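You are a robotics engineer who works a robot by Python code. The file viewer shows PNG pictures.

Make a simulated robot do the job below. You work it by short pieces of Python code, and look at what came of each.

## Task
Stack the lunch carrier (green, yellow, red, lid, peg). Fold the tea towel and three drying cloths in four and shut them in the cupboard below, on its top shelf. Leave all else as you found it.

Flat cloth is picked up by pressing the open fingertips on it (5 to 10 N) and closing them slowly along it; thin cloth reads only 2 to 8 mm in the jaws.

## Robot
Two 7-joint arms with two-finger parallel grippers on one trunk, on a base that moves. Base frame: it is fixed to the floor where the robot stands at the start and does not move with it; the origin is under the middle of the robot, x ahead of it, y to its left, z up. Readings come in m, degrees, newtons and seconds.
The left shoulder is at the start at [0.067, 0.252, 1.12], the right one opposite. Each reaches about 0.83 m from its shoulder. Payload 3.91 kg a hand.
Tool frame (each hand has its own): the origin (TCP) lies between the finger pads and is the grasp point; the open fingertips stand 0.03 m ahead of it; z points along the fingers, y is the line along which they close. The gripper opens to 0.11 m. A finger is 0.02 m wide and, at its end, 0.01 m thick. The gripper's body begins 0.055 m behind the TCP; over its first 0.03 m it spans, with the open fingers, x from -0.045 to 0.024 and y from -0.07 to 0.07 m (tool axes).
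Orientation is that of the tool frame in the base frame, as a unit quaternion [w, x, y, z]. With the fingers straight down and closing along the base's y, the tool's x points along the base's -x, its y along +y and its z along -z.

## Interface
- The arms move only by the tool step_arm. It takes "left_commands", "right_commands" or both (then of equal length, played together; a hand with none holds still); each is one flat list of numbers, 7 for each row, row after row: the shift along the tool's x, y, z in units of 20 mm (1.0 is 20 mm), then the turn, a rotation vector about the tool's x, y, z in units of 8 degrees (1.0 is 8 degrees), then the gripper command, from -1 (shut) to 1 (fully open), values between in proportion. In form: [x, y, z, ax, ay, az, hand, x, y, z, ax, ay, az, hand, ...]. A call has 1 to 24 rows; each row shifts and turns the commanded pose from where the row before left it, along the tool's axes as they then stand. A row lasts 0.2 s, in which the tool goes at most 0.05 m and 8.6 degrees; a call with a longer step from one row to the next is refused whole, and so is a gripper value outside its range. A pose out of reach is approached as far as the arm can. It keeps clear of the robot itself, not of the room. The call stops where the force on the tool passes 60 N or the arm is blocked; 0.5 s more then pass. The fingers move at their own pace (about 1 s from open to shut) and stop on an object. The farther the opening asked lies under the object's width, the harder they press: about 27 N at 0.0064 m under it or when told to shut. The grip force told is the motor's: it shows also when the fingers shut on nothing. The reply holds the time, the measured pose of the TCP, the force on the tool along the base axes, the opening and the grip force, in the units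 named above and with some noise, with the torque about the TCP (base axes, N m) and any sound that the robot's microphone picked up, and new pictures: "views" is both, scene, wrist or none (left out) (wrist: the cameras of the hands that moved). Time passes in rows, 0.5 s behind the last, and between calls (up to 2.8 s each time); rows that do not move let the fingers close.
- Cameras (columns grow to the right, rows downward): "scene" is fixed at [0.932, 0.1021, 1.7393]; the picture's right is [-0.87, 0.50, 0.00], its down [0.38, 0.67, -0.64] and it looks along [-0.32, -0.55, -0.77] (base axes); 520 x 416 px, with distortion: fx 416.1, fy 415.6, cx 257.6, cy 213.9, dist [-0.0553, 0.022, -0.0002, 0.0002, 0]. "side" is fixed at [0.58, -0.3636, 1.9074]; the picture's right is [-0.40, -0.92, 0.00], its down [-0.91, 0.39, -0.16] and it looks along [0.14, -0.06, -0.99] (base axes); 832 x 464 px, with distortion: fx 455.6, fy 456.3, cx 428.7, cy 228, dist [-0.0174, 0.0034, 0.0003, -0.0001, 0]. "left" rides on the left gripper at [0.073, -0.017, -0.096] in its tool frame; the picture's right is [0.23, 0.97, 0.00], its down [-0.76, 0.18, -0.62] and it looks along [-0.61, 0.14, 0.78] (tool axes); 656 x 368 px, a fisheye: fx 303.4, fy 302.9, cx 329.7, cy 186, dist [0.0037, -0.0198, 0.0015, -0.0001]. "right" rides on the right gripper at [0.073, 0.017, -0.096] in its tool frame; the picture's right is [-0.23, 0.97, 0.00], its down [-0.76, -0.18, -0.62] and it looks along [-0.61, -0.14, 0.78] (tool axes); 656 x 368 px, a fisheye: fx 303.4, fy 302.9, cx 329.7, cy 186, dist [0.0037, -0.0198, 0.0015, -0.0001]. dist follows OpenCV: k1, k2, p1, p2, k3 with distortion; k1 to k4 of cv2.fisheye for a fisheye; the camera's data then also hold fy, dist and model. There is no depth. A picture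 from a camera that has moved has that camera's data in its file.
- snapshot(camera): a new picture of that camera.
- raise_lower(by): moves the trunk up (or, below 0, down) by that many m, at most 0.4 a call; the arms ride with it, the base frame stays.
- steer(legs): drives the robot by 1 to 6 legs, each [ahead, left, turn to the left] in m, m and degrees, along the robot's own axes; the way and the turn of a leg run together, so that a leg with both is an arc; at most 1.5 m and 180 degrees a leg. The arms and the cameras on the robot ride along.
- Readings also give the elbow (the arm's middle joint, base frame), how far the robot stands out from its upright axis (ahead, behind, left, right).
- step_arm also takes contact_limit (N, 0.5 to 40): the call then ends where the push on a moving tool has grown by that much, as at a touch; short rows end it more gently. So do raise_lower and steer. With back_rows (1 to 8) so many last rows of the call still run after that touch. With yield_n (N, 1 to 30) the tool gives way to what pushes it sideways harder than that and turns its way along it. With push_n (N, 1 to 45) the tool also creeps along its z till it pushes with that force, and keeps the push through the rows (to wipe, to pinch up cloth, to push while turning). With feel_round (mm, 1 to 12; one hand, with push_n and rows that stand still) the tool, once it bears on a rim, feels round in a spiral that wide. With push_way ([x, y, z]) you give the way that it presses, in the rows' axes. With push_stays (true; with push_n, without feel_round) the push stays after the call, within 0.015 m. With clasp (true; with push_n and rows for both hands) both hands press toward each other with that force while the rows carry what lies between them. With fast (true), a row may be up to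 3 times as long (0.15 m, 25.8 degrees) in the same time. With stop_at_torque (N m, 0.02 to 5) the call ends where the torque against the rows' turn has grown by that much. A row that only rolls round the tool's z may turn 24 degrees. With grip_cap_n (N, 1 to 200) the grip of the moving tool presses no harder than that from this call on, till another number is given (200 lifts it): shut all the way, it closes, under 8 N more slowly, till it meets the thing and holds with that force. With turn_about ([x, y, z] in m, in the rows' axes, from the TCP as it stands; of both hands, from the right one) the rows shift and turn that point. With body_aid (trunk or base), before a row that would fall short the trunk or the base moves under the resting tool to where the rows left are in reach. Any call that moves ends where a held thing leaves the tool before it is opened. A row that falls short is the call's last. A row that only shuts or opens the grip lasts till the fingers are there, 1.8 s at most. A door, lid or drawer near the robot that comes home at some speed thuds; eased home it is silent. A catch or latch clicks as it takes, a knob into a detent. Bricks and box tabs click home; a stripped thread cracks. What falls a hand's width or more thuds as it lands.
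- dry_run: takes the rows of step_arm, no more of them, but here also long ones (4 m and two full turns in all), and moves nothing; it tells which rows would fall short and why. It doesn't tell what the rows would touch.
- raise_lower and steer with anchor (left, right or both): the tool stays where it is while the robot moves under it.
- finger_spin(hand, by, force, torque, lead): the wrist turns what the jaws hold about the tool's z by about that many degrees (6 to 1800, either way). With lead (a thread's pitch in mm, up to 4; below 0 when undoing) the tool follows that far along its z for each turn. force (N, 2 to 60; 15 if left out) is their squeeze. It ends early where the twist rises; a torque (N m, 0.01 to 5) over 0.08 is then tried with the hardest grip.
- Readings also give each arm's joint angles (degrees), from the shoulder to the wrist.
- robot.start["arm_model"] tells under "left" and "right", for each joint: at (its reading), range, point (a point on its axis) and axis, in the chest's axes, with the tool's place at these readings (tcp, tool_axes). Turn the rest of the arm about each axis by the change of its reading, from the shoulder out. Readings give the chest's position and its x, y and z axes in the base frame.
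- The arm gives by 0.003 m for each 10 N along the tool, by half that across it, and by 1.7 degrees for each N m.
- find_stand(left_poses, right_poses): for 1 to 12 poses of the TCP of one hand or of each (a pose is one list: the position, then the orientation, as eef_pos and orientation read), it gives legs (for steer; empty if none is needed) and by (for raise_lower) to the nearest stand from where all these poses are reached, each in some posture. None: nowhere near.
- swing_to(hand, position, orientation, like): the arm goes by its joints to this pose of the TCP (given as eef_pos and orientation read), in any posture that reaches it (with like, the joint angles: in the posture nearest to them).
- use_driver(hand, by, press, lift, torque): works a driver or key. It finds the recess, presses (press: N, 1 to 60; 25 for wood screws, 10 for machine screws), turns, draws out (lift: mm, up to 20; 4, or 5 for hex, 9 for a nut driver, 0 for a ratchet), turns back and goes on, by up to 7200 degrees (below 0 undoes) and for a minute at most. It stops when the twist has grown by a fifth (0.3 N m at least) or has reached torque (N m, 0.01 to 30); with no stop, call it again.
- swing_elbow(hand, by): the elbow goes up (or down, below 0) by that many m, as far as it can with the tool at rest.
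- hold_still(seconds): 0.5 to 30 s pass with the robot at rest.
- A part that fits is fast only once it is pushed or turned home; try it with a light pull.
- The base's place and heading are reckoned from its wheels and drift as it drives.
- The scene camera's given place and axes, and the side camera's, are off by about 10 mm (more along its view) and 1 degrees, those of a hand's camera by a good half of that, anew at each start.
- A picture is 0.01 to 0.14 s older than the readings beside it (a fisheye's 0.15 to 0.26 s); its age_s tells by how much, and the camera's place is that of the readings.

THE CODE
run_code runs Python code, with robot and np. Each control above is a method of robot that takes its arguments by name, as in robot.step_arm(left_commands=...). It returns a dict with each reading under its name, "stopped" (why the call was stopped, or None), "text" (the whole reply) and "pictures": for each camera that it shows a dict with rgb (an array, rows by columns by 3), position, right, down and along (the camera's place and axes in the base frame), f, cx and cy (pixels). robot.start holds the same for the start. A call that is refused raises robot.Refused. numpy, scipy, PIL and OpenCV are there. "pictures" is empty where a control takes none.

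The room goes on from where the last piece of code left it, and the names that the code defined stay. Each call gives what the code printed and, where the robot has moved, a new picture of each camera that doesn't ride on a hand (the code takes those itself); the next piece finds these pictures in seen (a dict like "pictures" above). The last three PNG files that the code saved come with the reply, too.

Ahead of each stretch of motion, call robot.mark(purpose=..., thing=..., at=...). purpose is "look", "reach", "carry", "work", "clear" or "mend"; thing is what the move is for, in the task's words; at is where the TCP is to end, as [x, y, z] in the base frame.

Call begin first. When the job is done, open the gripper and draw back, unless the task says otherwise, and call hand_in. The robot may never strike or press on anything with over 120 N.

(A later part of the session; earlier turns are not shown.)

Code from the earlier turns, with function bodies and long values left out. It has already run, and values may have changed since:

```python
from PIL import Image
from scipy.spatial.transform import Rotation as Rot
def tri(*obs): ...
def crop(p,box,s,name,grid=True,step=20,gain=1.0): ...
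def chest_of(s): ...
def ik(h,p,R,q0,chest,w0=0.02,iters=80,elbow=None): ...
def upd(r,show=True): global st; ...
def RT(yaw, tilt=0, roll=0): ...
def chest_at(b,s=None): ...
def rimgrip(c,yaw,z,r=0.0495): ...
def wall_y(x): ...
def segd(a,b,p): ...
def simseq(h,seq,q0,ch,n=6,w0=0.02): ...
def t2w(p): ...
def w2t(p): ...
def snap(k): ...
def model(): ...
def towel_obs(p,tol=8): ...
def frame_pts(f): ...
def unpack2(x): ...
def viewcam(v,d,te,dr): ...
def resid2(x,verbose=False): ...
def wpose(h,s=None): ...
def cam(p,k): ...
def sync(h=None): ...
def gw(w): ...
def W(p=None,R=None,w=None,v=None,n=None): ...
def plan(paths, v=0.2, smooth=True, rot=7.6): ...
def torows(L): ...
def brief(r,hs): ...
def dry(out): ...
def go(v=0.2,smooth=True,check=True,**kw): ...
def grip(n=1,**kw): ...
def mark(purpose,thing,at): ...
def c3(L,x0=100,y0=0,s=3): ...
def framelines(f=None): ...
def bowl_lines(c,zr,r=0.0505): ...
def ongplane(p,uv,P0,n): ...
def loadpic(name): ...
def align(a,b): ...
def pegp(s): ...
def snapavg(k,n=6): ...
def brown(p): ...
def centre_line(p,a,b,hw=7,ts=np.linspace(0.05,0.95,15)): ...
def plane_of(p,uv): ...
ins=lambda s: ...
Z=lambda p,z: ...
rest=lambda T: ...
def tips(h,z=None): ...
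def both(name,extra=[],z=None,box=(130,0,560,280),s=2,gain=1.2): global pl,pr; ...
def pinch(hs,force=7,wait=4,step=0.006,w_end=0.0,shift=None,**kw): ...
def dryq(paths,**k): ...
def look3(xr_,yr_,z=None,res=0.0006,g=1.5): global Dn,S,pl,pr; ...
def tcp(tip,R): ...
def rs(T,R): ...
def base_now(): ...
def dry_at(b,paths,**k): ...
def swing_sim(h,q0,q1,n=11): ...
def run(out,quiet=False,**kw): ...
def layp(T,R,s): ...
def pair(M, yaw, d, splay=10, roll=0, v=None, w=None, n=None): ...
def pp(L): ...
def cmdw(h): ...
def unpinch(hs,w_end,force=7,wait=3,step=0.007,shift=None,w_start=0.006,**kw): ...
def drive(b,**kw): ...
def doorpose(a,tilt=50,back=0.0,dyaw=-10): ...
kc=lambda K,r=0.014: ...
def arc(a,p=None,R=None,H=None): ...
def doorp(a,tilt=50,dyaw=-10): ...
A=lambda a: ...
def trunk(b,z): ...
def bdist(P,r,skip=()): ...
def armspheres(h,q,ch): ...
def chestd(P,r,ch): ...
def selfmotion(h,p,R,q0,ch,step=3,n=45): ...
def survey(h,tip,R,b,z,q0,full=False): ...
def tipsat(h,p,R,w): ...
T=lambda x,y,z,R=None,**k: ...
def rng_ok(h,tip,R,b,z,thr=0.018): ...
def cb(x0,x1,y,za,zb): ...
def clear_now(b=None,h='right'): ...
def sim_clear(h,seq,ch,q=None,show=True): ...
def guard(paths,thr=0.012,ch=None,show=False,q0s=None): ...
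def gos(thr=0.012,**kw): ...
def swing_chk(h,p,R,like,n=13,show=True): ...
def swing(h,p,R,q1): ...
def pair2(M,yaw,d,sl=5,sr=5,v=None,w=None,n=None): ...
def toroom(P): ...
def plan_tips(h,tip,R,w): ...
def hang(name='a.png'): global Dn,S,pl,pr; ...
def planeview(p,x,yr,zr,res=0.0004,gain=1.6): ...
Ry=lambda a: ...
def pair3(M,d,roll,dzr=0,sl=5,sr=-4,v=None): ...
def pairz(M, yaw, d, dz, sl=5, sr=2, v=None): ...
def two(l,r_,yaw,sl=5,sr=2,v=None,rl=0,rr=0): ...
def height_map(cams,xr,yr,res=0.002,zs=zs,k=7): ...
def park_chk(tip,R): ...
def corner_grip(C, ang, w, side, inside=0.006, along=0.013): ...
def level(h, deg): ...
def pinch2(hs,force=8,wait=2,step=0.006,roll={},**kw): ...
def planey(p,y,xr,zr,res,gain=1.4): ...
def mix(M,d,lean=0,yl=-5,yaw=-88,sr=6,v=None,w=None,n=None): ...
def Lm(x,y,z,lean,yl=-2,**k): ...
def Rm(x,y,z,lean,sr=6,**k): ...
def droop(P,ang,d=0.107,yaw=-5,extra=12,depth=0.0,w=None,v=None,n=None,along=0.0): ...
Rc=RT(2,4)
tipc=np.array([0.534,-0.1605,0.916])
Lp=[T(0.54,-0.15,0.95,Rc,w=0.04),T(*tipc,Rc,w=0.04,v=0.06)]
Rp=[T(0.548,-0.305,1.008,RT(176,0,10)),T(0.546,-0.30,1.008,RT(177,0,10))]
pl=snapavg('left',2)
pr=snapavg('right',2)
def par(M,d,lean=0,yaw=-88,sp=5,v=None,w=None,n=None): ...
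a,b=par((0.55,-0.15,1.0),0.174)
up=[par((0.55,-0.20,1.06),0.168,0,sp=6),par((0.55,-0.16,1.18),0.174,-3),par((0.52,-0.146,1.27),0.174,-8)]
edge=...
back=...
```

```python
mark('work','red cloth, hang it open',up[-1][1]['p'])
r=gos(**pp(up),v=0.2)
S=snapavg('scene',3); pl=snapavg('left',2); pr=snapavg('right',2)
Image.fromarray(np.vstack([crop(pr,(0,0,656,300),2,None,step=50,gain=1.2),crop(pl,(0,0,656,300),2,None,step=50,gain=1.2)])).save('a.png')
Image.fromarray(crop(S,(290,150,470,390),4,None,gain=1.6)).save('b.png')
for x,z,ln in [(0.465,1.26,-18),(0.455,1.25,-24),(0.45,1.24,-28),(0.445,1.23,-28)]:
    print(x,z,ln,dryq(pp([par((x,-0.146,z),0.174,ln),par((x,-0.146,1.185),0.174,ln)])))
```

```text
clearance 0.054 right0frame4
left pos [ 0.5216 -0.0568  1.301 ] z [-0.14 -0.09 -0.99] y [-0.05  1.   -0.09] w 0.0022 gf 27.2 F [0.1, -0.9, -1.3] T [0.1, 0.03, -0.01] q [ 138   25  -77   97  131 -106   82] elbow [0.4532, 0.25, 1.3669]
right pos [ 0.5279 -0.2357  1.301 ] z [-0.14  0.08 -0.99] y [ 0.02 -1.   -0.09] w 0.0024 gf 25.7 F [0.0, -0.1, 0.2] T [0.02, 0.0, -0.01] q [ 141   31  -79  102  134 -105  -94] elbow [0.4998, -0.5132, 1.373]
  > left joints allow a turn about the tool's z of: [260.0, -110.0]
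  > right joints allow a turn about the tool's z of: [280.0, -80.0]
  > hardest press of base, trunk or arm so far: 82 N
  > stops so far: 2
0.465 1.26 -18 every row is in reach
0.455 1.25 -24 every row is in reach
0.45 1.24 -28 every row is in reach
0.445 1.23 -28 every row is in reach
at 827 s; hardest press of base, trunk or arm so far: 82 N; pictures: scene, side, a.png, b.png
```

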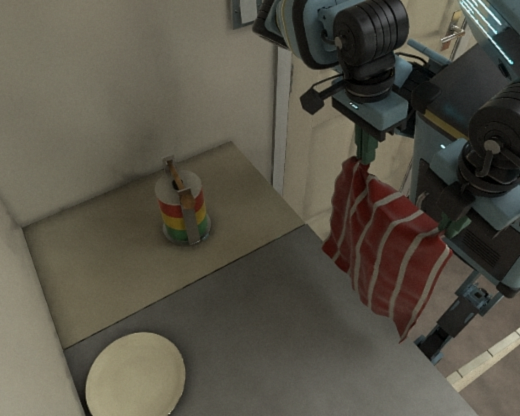

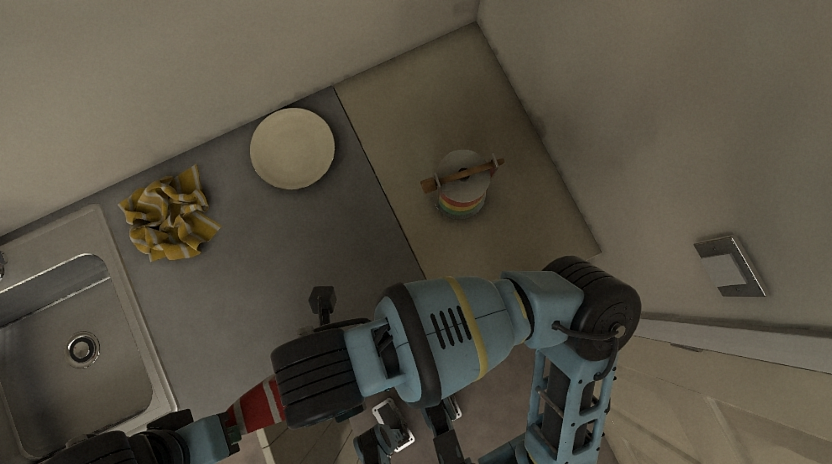

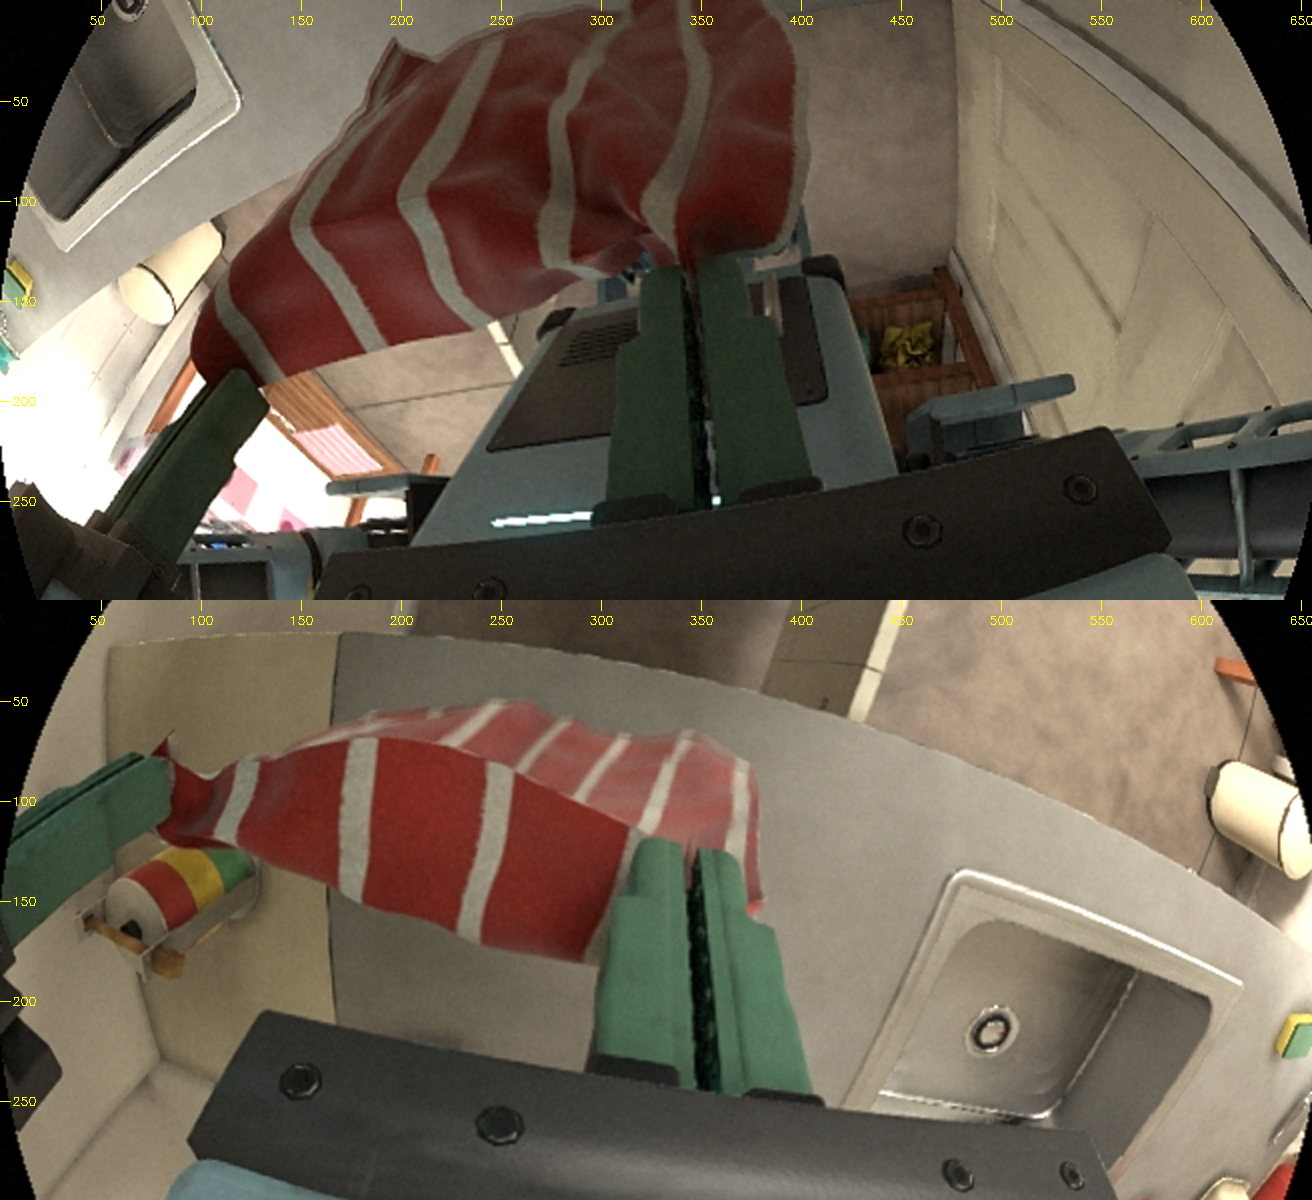

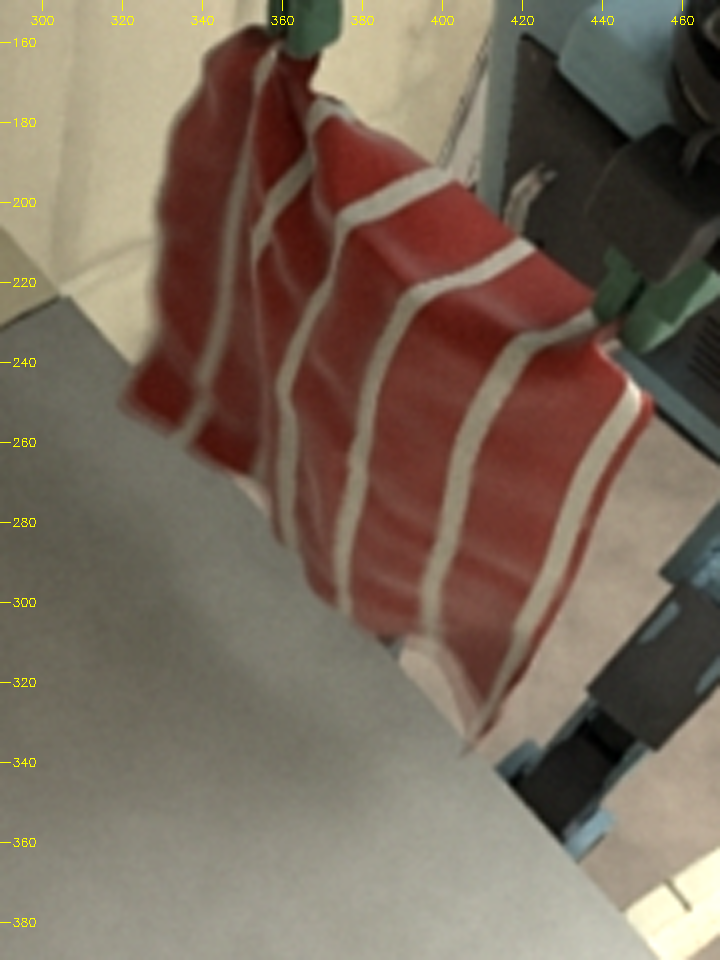

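```python
print(tri((S,(406,336)),(pr,(197,19))))
edge=[par((0.465,-0.146,1.258),0.174,-22,v=0.1),par((0.446,-0.146,1.238),0.174,-28,v=0.05),par((0.445,-0.146,1.17),0.174,-28,v=0.1),par((0.55,-0.146,1.15),0.174,-18,v=0.14),par((0.665,-0.146,1.105),0.174,-10,v=0.14),par((0.744,-0.146,1.058),0.174,0,v=0.11)]
mark('work','red cloth, first fold',back[-1][1]['p'])
print(dryq(pp(edge)))
r=gos(**pp(edge),v=0.15)
look3((0.48,0.8),(-0.32,0.03),0.911,0.00055)
```

```text
(array([ 0.5477, -0.0232,  0.9965]), [0.0187, 0.0187])
every row is in reach
clearance 0.115 right5peg13
left pos [ 0.7406 -0.0574  1.088 ] z [ 0.   -0.09 -1.  ] y [-0.03  1.   -0.09] w 0.0022 gf 26.9 F [0.8, -0.3, -0.2] T [0.04, 0.1, 0.01] q [117  14 -92  68 101 -89  52] elbow [0.5151, 0.1928, 1.254]
right pos [ 0.7476 -0.2373  1.0877] z [-0.    0.09 -1.  ] y [ 0.03 -1.   -0.09] w 0.0024 gf 26.1 F [-0.1, -0.5, -0.2] T [0.07, 0.0, -0.01] q [ 120   26  -95   78  102  -88 -124] elbow [0.556, -0.4759, 1.262]
  > left joints allow a turn about the tool's z of: [220.0, -120.0]
  > right joints allow a turn about the tool's z of: [310.0, -40.0]
  > hardest press of base, trunk or arm so far: 82 N
  > stops so far: 2
at 834 s; hardest press of base, trunk or arm so far: 82 N; pictures: scene, side, a.png, b.png
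```

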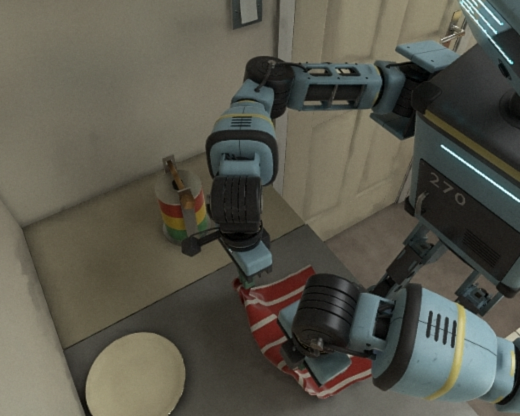

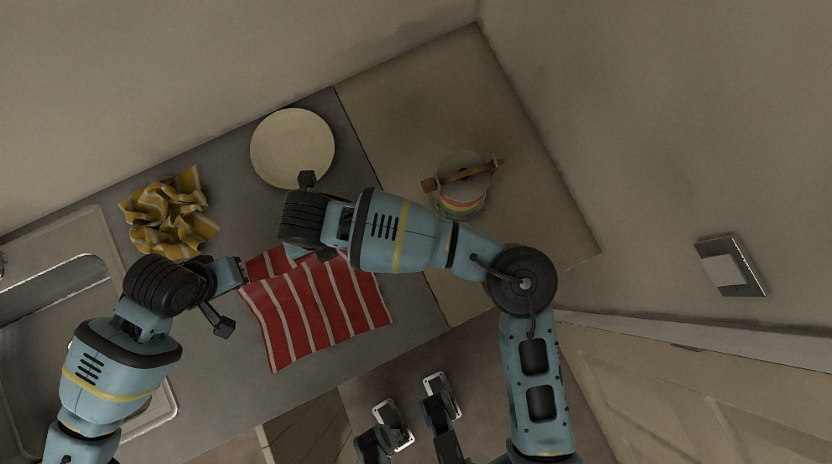

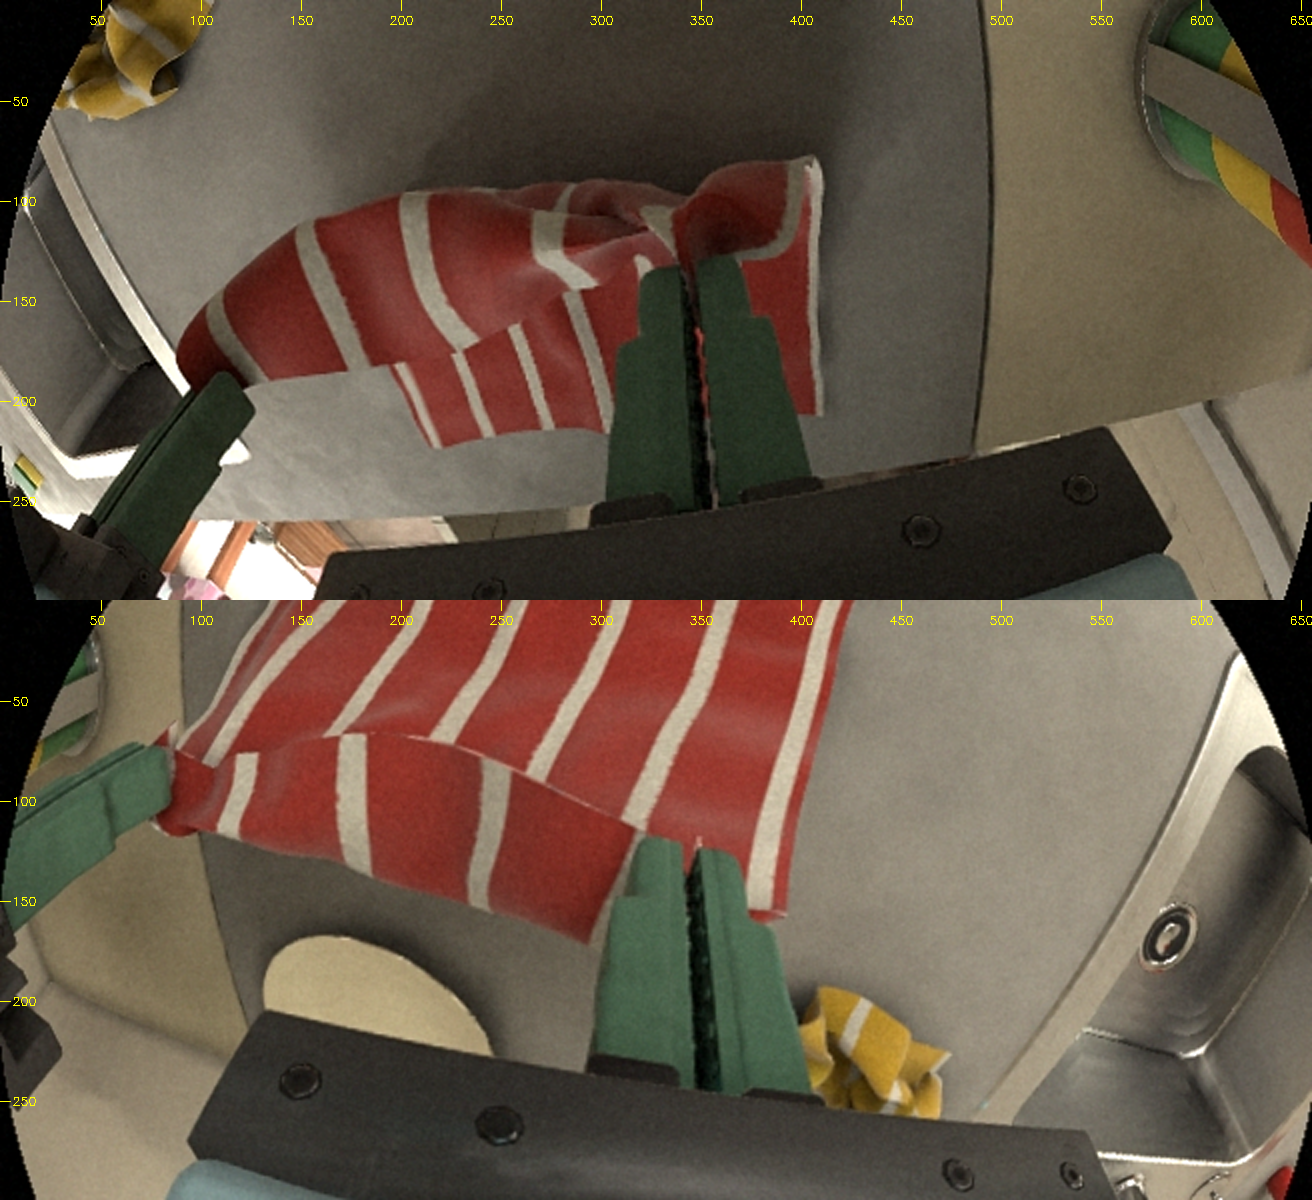

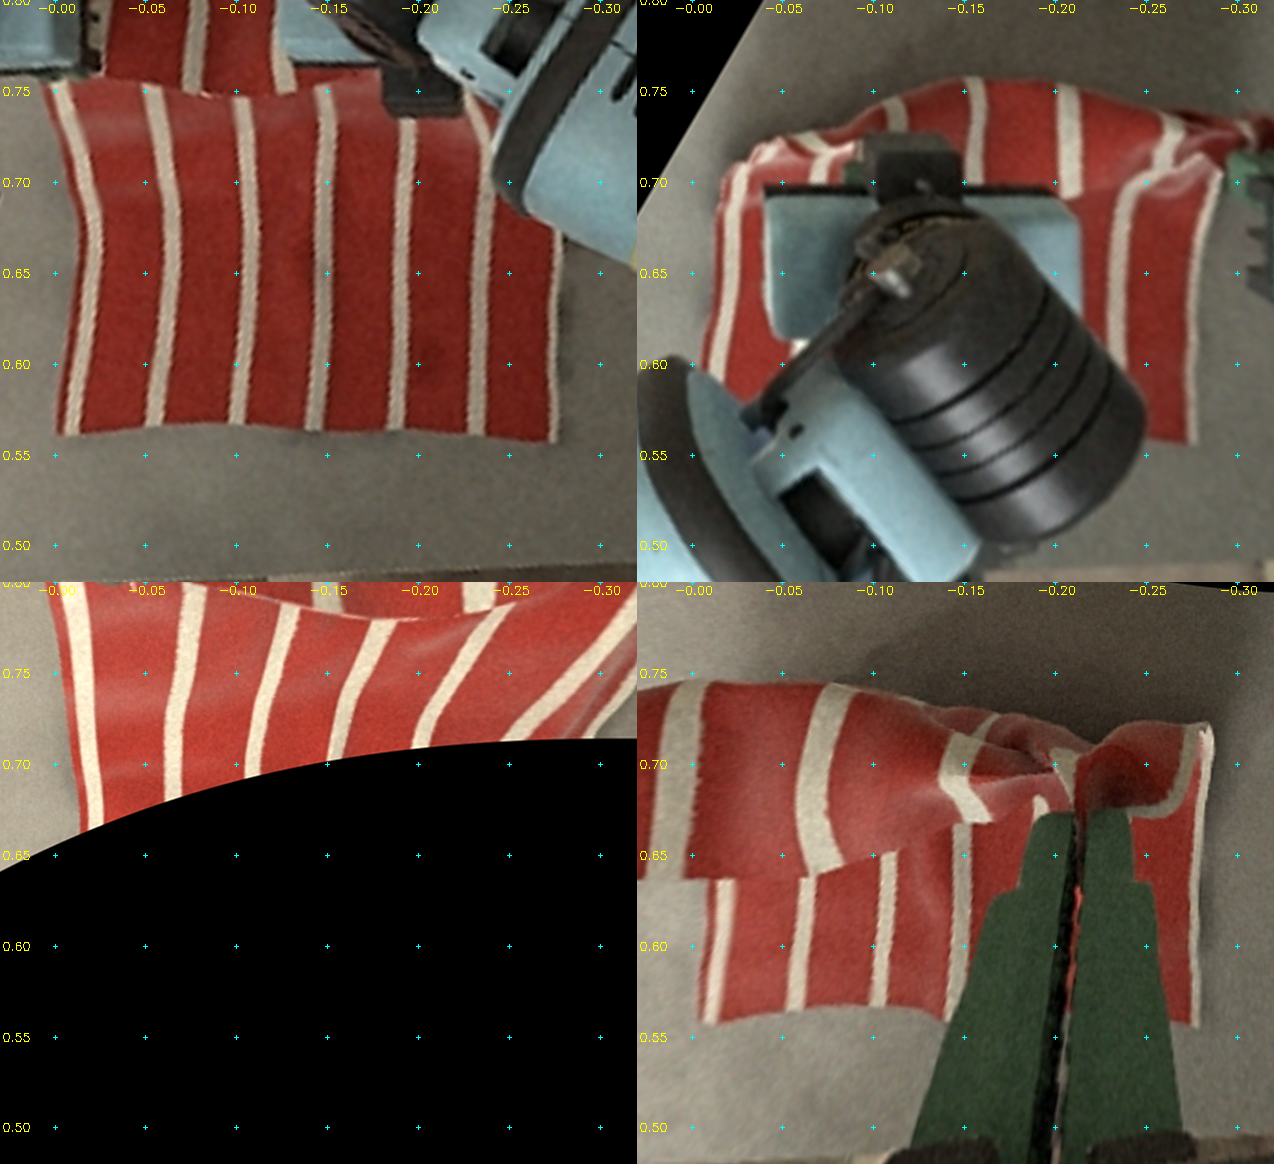

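```python
back=[par((0.70,-0.145,1.052),0.175,4,-89,v=0.09),par((0.655,-0.144,1.03),0.175,8,-90,v=0.09),par((0.61,-0.143,0.99),0.175,8,-90,v=0.09),par((0.578,-0.143,0.945),0.175,6,-90,v=0.07)]
r=gos(**pp(back),v=0.1)
look3((0.48,0.8),(-0.32,0.03),0.911,0.00055)
```

```text
clearance 0.103 right3counter13
left pos [ 0.5733 -0.0531  0.9751] z [ 0.1  -0.08 -0.99] y [ 0.01  1.   -0.08] w 0.0022 gf 27.1 F [0.5, -0.3, -0.2] T [0.03, 0.07, 0.03] q [ 111   30 -101  118   82  -75   84] elbow [0.4827, 0.2789, 1.213]
right pos [ 0.5753 -0.2339  0.9754] z [ 0.1   0.09 -0.99] y [ 0.   -1.   -0.09] w 0.0024 gf 25.7 F [-0.5, -0.6, -0.7] T [0.1, -0.06, 0.0] q [ 112   36 -102  124   81  -76  -86] elbow [0.5389, -0.5331, 1.22]
  > left joints allow a turn about the tool's z of: [250.0, -90.0]
  > right joints allow a turn about the tool's z of: [260.0, -80.0]
  > hardest press of base, trunk or arm so far: 82 N
  > stops so far: 2
at 838 s; hardest press of base, trunk or arm so far: 82 N; pictures: scene, side, a.png, b.png
```

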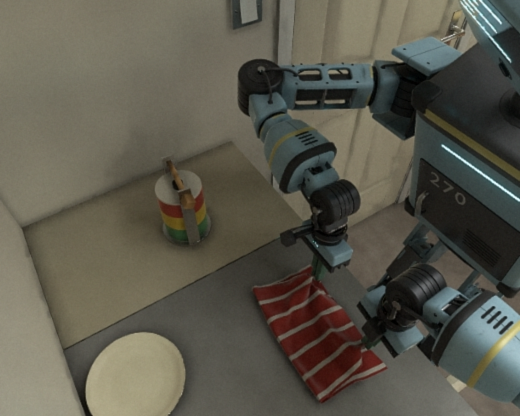

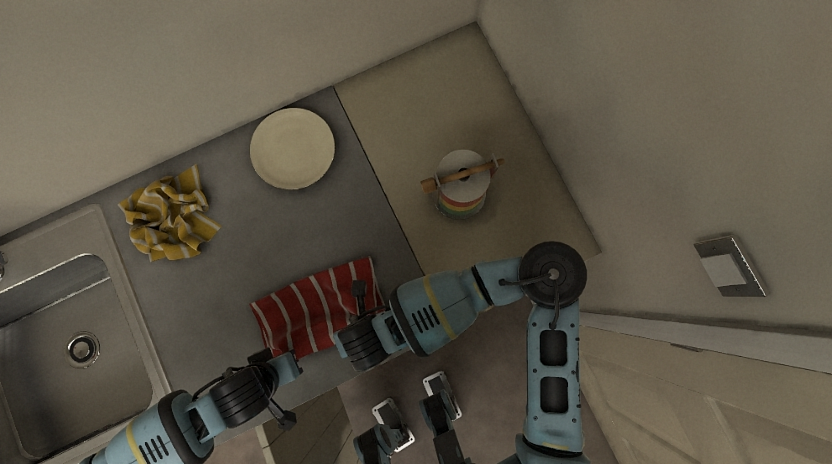

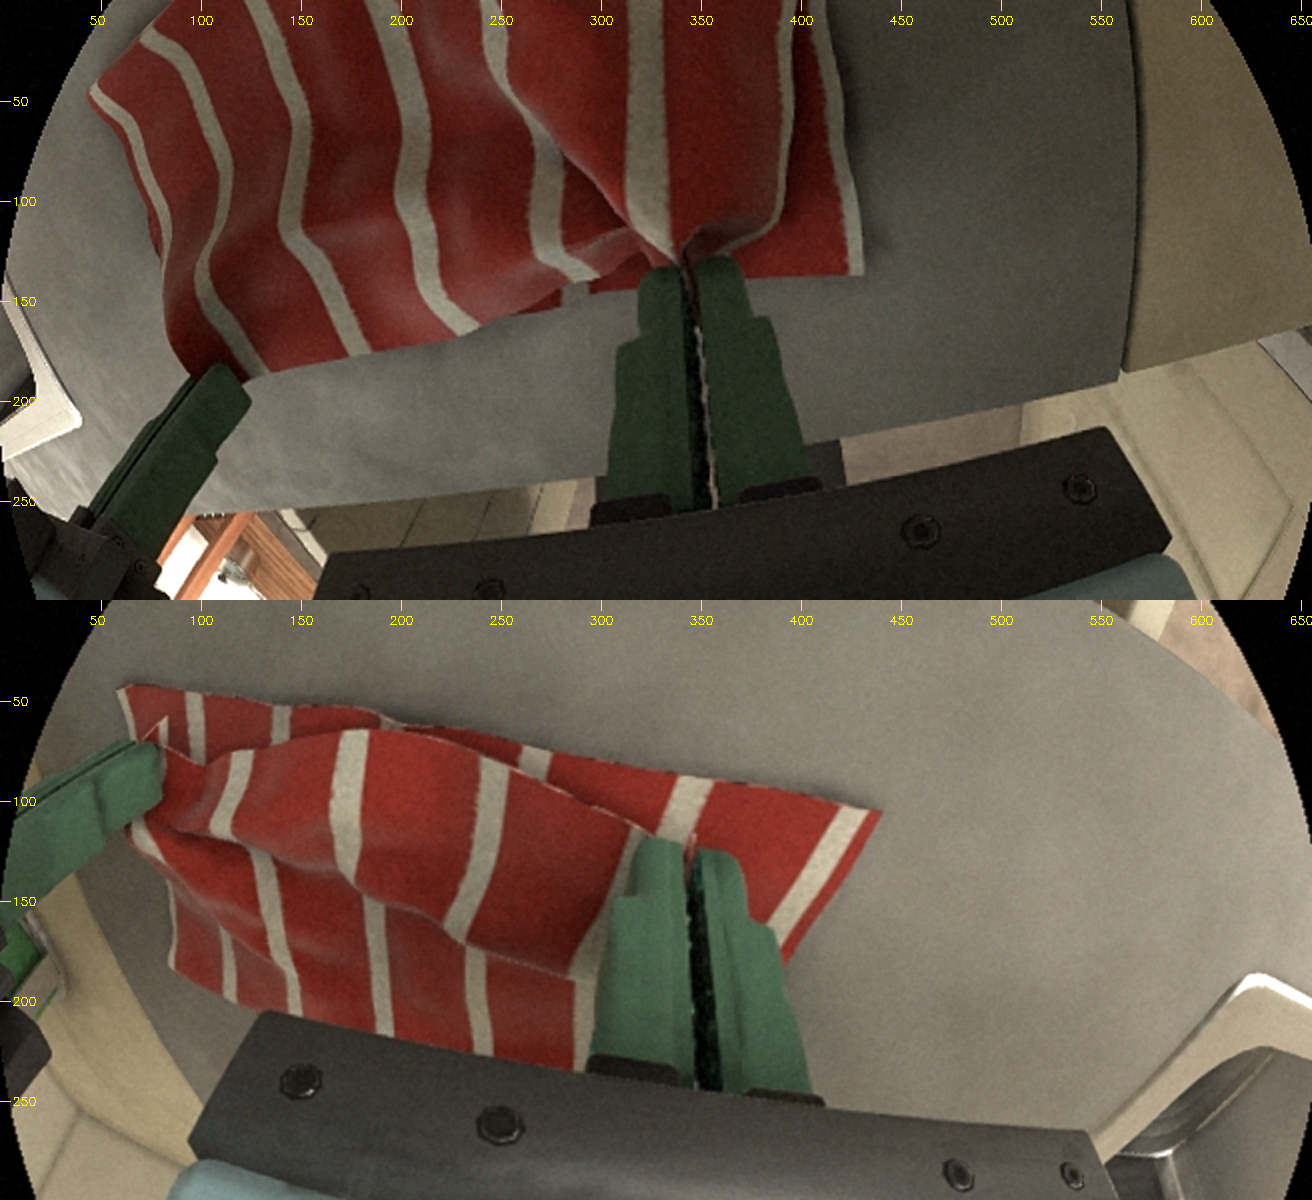

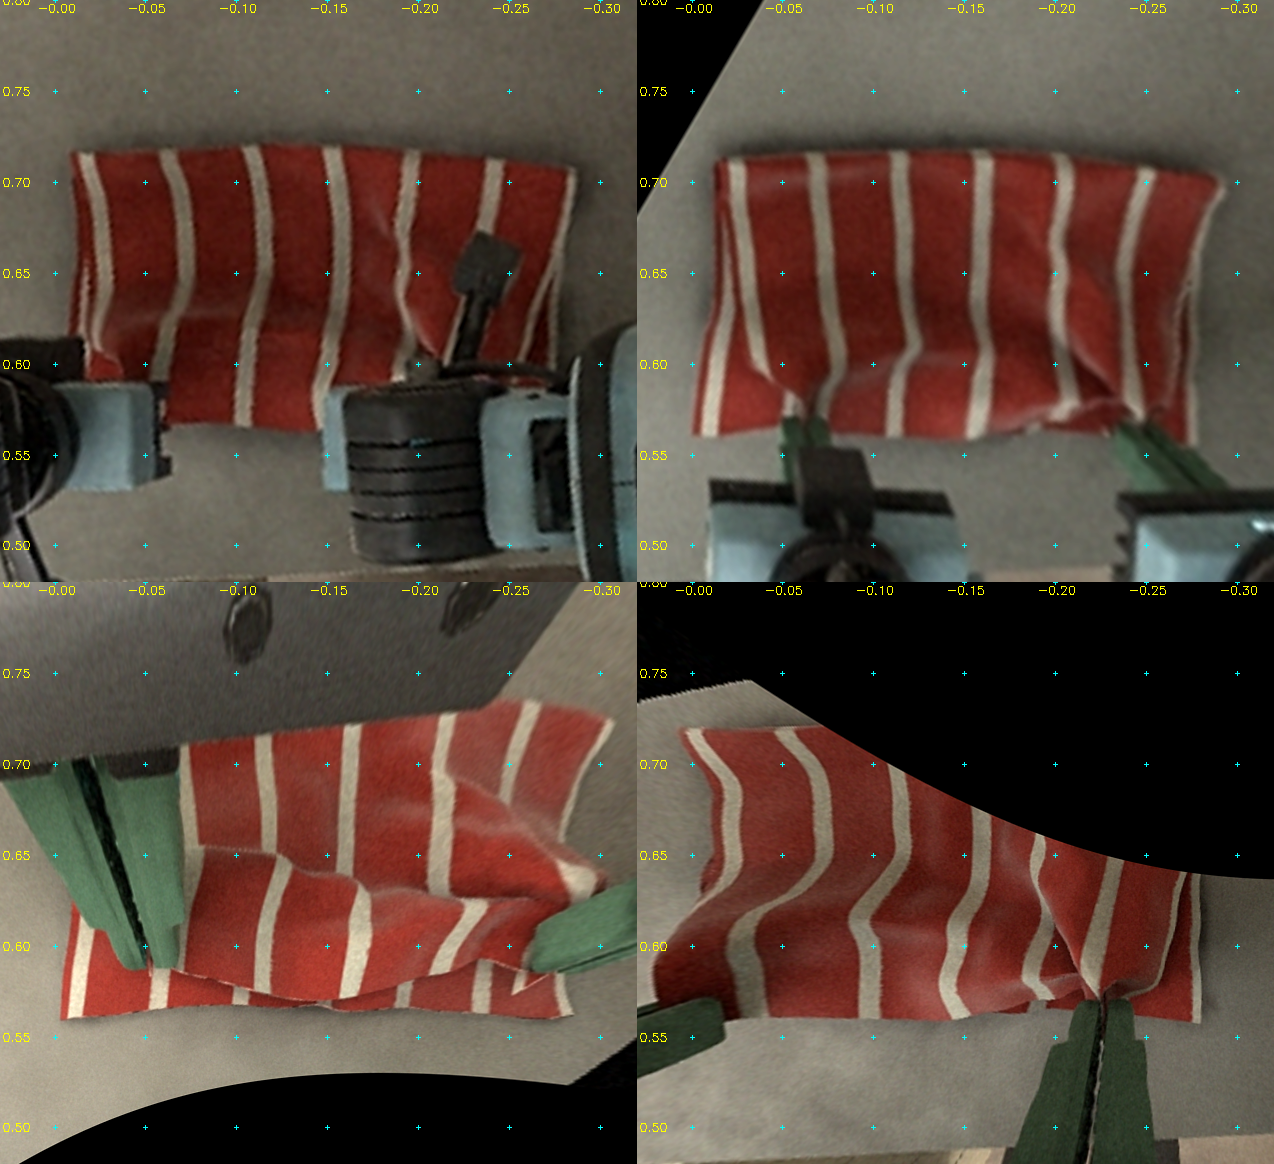

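```python
RLn=RT(0,3); RRn=RT(180,-2)
Lp=[T(0.567,-0.054,0.919,RLn,v=0.05),T(0.567,-0.034,0.9175,RLn,w=0.044,n=6)]
Rp=[T(0.571,-0.234,0.923,RRn,v=0.05),T(0.571,-0.254,0.9215,RRn,w=0.044,n=6)]
r=gos(left=Lp,right=Rp,smooth=False)
look3((0.48,0.8),(-0.32,0.03),0.911,0.00055)
```

```text
clearance 0.082 left1counter14
left pos [ 0.5644 -0.0346  0.9486] z [ 0.05 -0.   -1.  ] y [0. 1. 0.] w 0.0441 gf 0.0 F [0.5, -0.5, -0.1] T [0.04, 0.08, 0.01] q [ 109   29 -103  117   82  -78   83] elbow [0.4839, 0.2778, 1.2031]
right pos [ 0.5703 -0.2551  0.9521] z [ 0.04 -0.   -1.  ] y [-0. -1.  0.] w 0.0444 gf 0.0 F [0.0, -0.7, -0.2] T [0.1, 0.0, 0.02] q [ 112   36 -106  122   83  -77  -88] elbow [0.5388, -0.5338, 1.215]
  > left joints allow a turn about the tool's z of: [250.0, -90.0]
  > right joints allow a turn about the tool's z of: [260.0, -80.0]
  > hardest press of base, trunk or arm so far: 82 N
  > stops so far: 2
at 840 s; hardest press of base, trunk or arm so far: 82 N; pictures: scene, side, a.png, b.png
```

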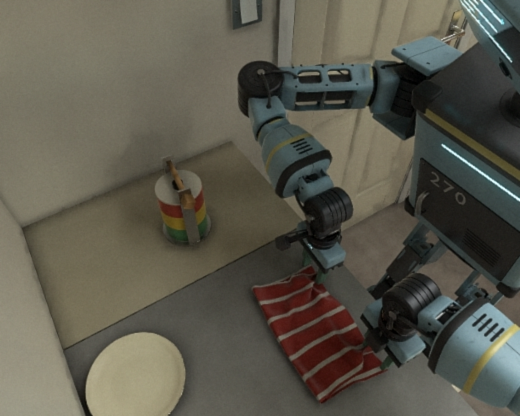

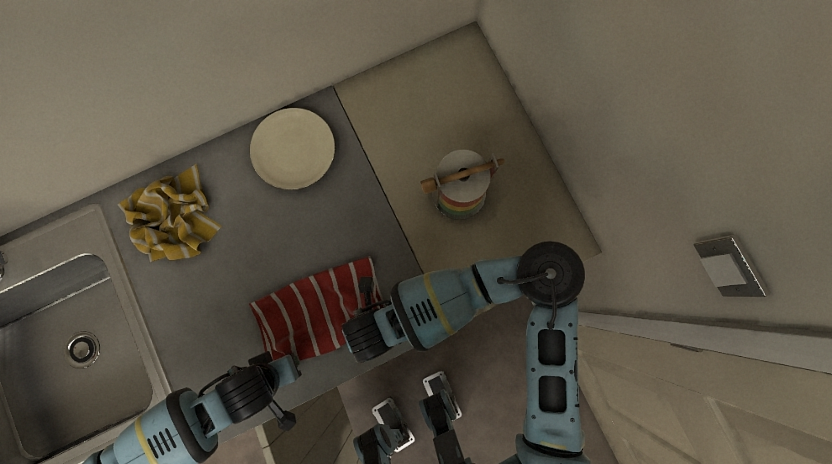

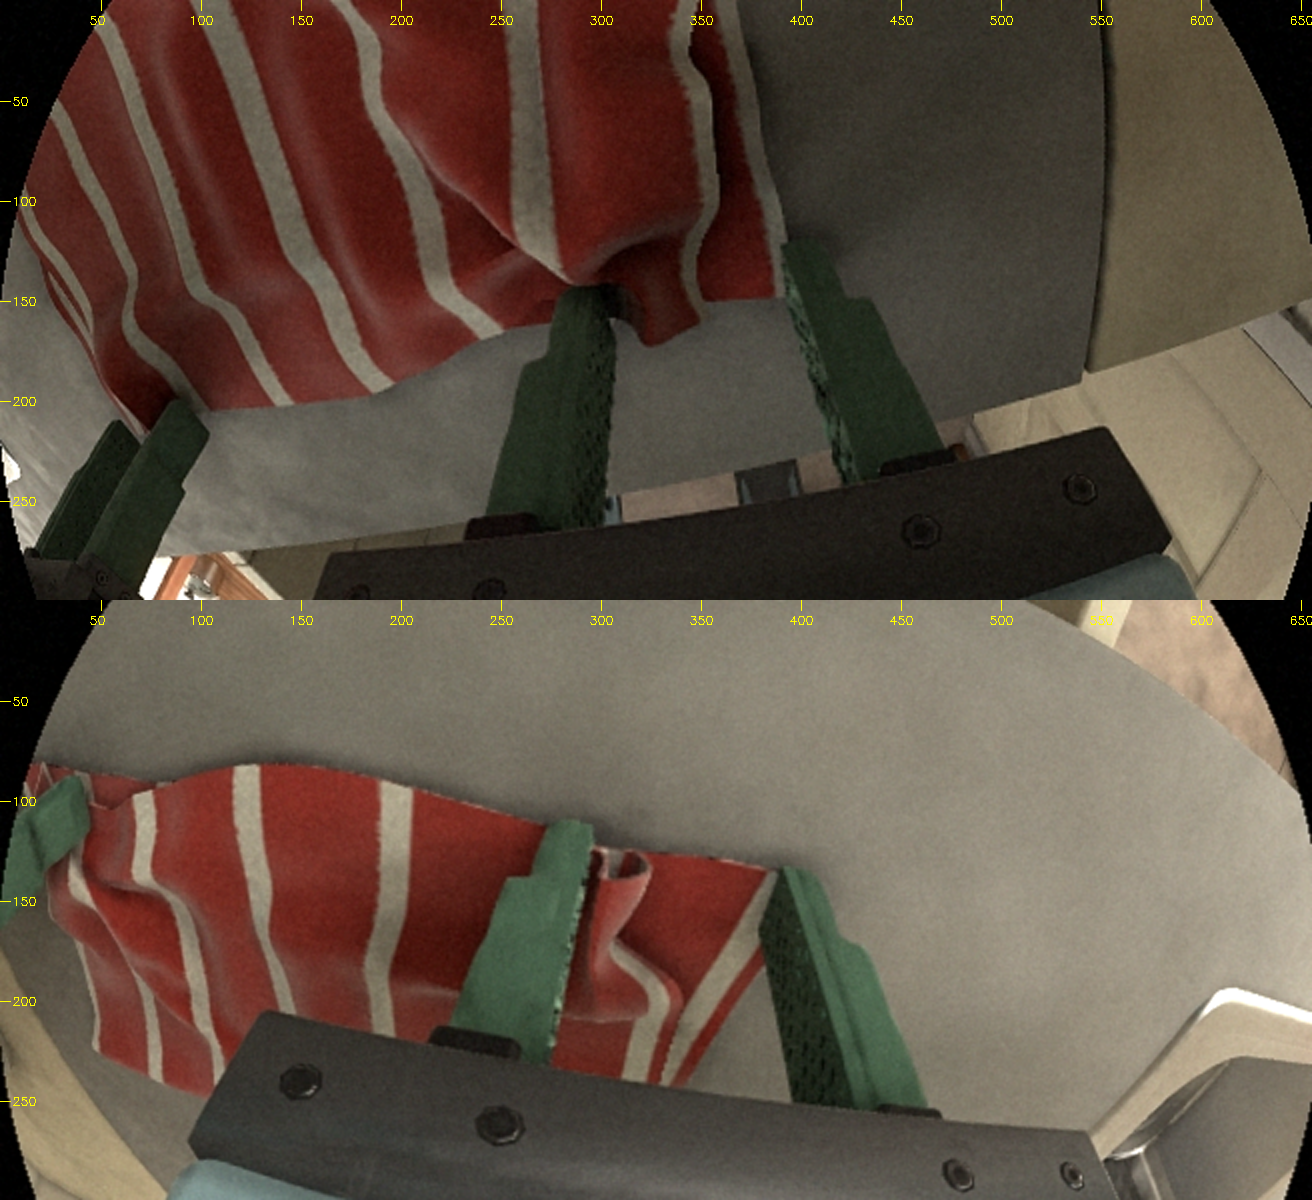

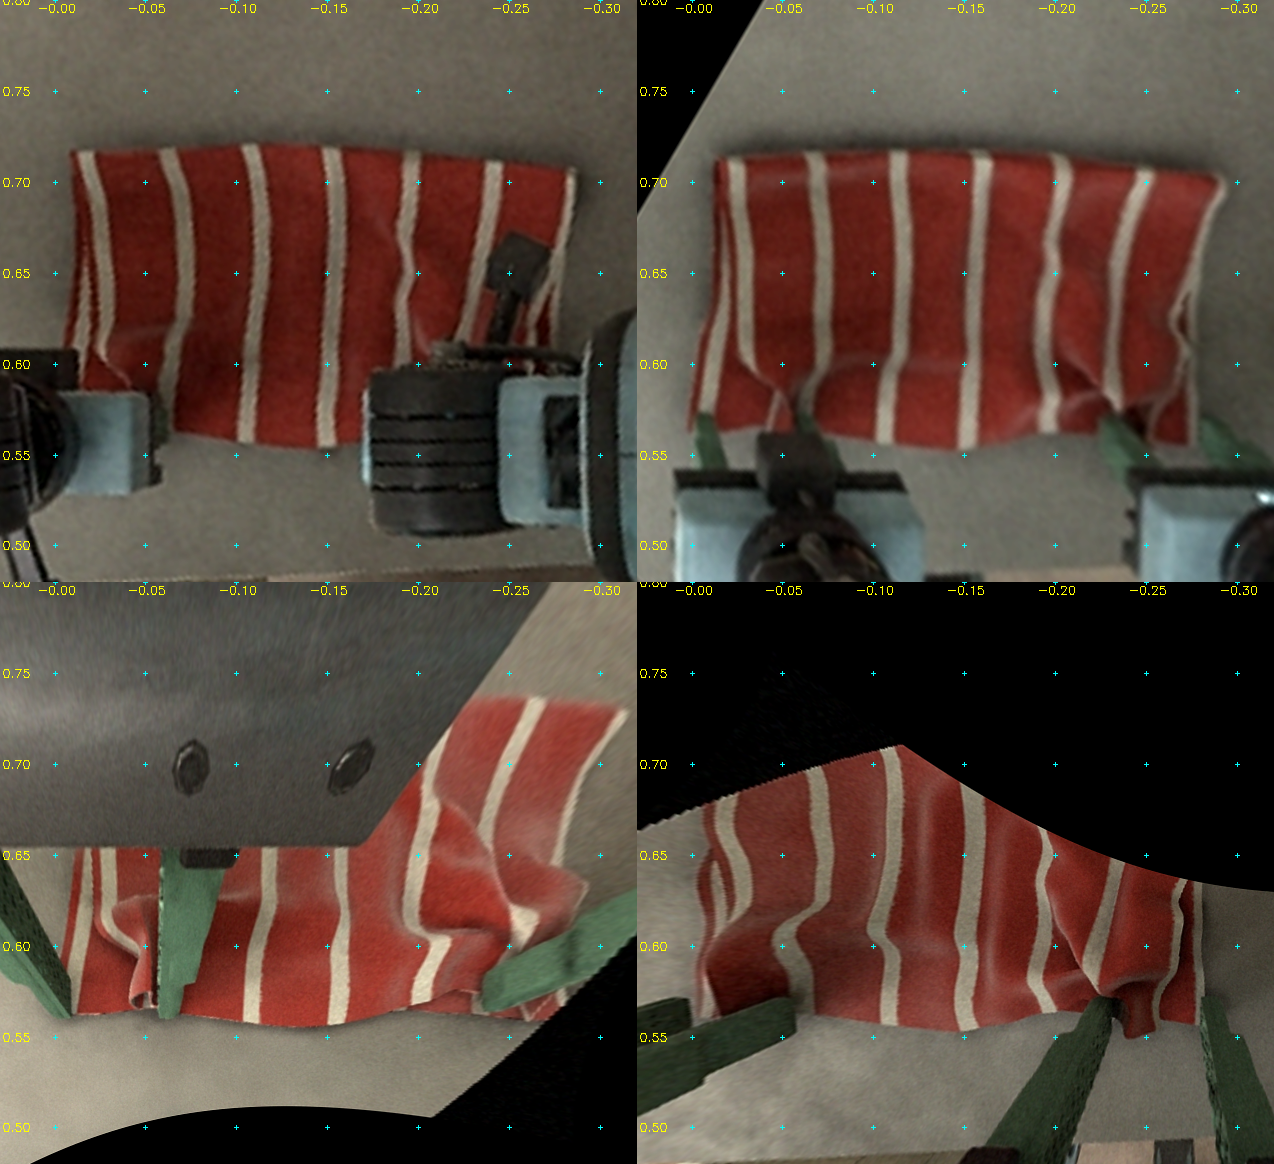

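```python
Lp=[T(0.567,-0.031,0.96,RLn,w=0.05,v=0.1),T(0.57,-0.06,0.985,RT(0,10),w=0.066),T(0.578,-0.115,0.985,RT(0,16),w=0.066),T(0.585,-0.149,0.965,RT(0,20),w=0.066)]
Rp=[T(0.571,-0.256,0.965,RRn,w=0.05,v=0.1),T(0.66,-0.24,0.99,RT(180,6),w=0.066),T(0.695,-0.19,0.985,RT(180,10),w=0.066),T(0.69,-0.150,0.968,RT(180,10),w=0.066)]
mark('reach','red cloth, middle stripe',tcp((0.69,-0.15,0.92),RT(180,10)))
print(dryq({'left':Lp,'right':Rp}))
r=gos(left=Lp,right=Rp,v=0.18)
look3((0.5,0.76),(-0.30,0.02),0.913,0.0005)
```

```text
every row is in reach
clearance 0.100 right1carrier7
left pos [ 0.5736 -0.1499  0.9941] z [ 0.34 -0.   -0.94] y [ 0.  1. -0.] w 0.0661 gf 0.0 F [0.5, -0.1, 0.3] T [0.0, 0.09, 0.03] q [ 114   10 -102  114   71  -82  102] elbow [0.521, 0.171, 1.2339]
right pos [ 0.6964 -0.1513  0.9975] z [-0.18  0.   -0.98] y [-0. -1.  0.] w 0.0664 gf 0.0 F [0.5, -0.4, 0.4] T [0.05, 0.06, 0.01] q [ 110   12  -97   72  103  -88 -115] elbow [0.5719, -0.3969, 1.2159]
  > left joints allow a turn about the tool's z of: [280.0, -90.0]
  > right joints allow a turn about the tool's z of: [310.0, -50.0]
  > hardest press of base, trunk or arm so far: 82 N
  > stops so far: 2
at 843 s; hardest press of base, trunk or arm so far: 82 N; pictures: scene, side, a.png, b.png
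```

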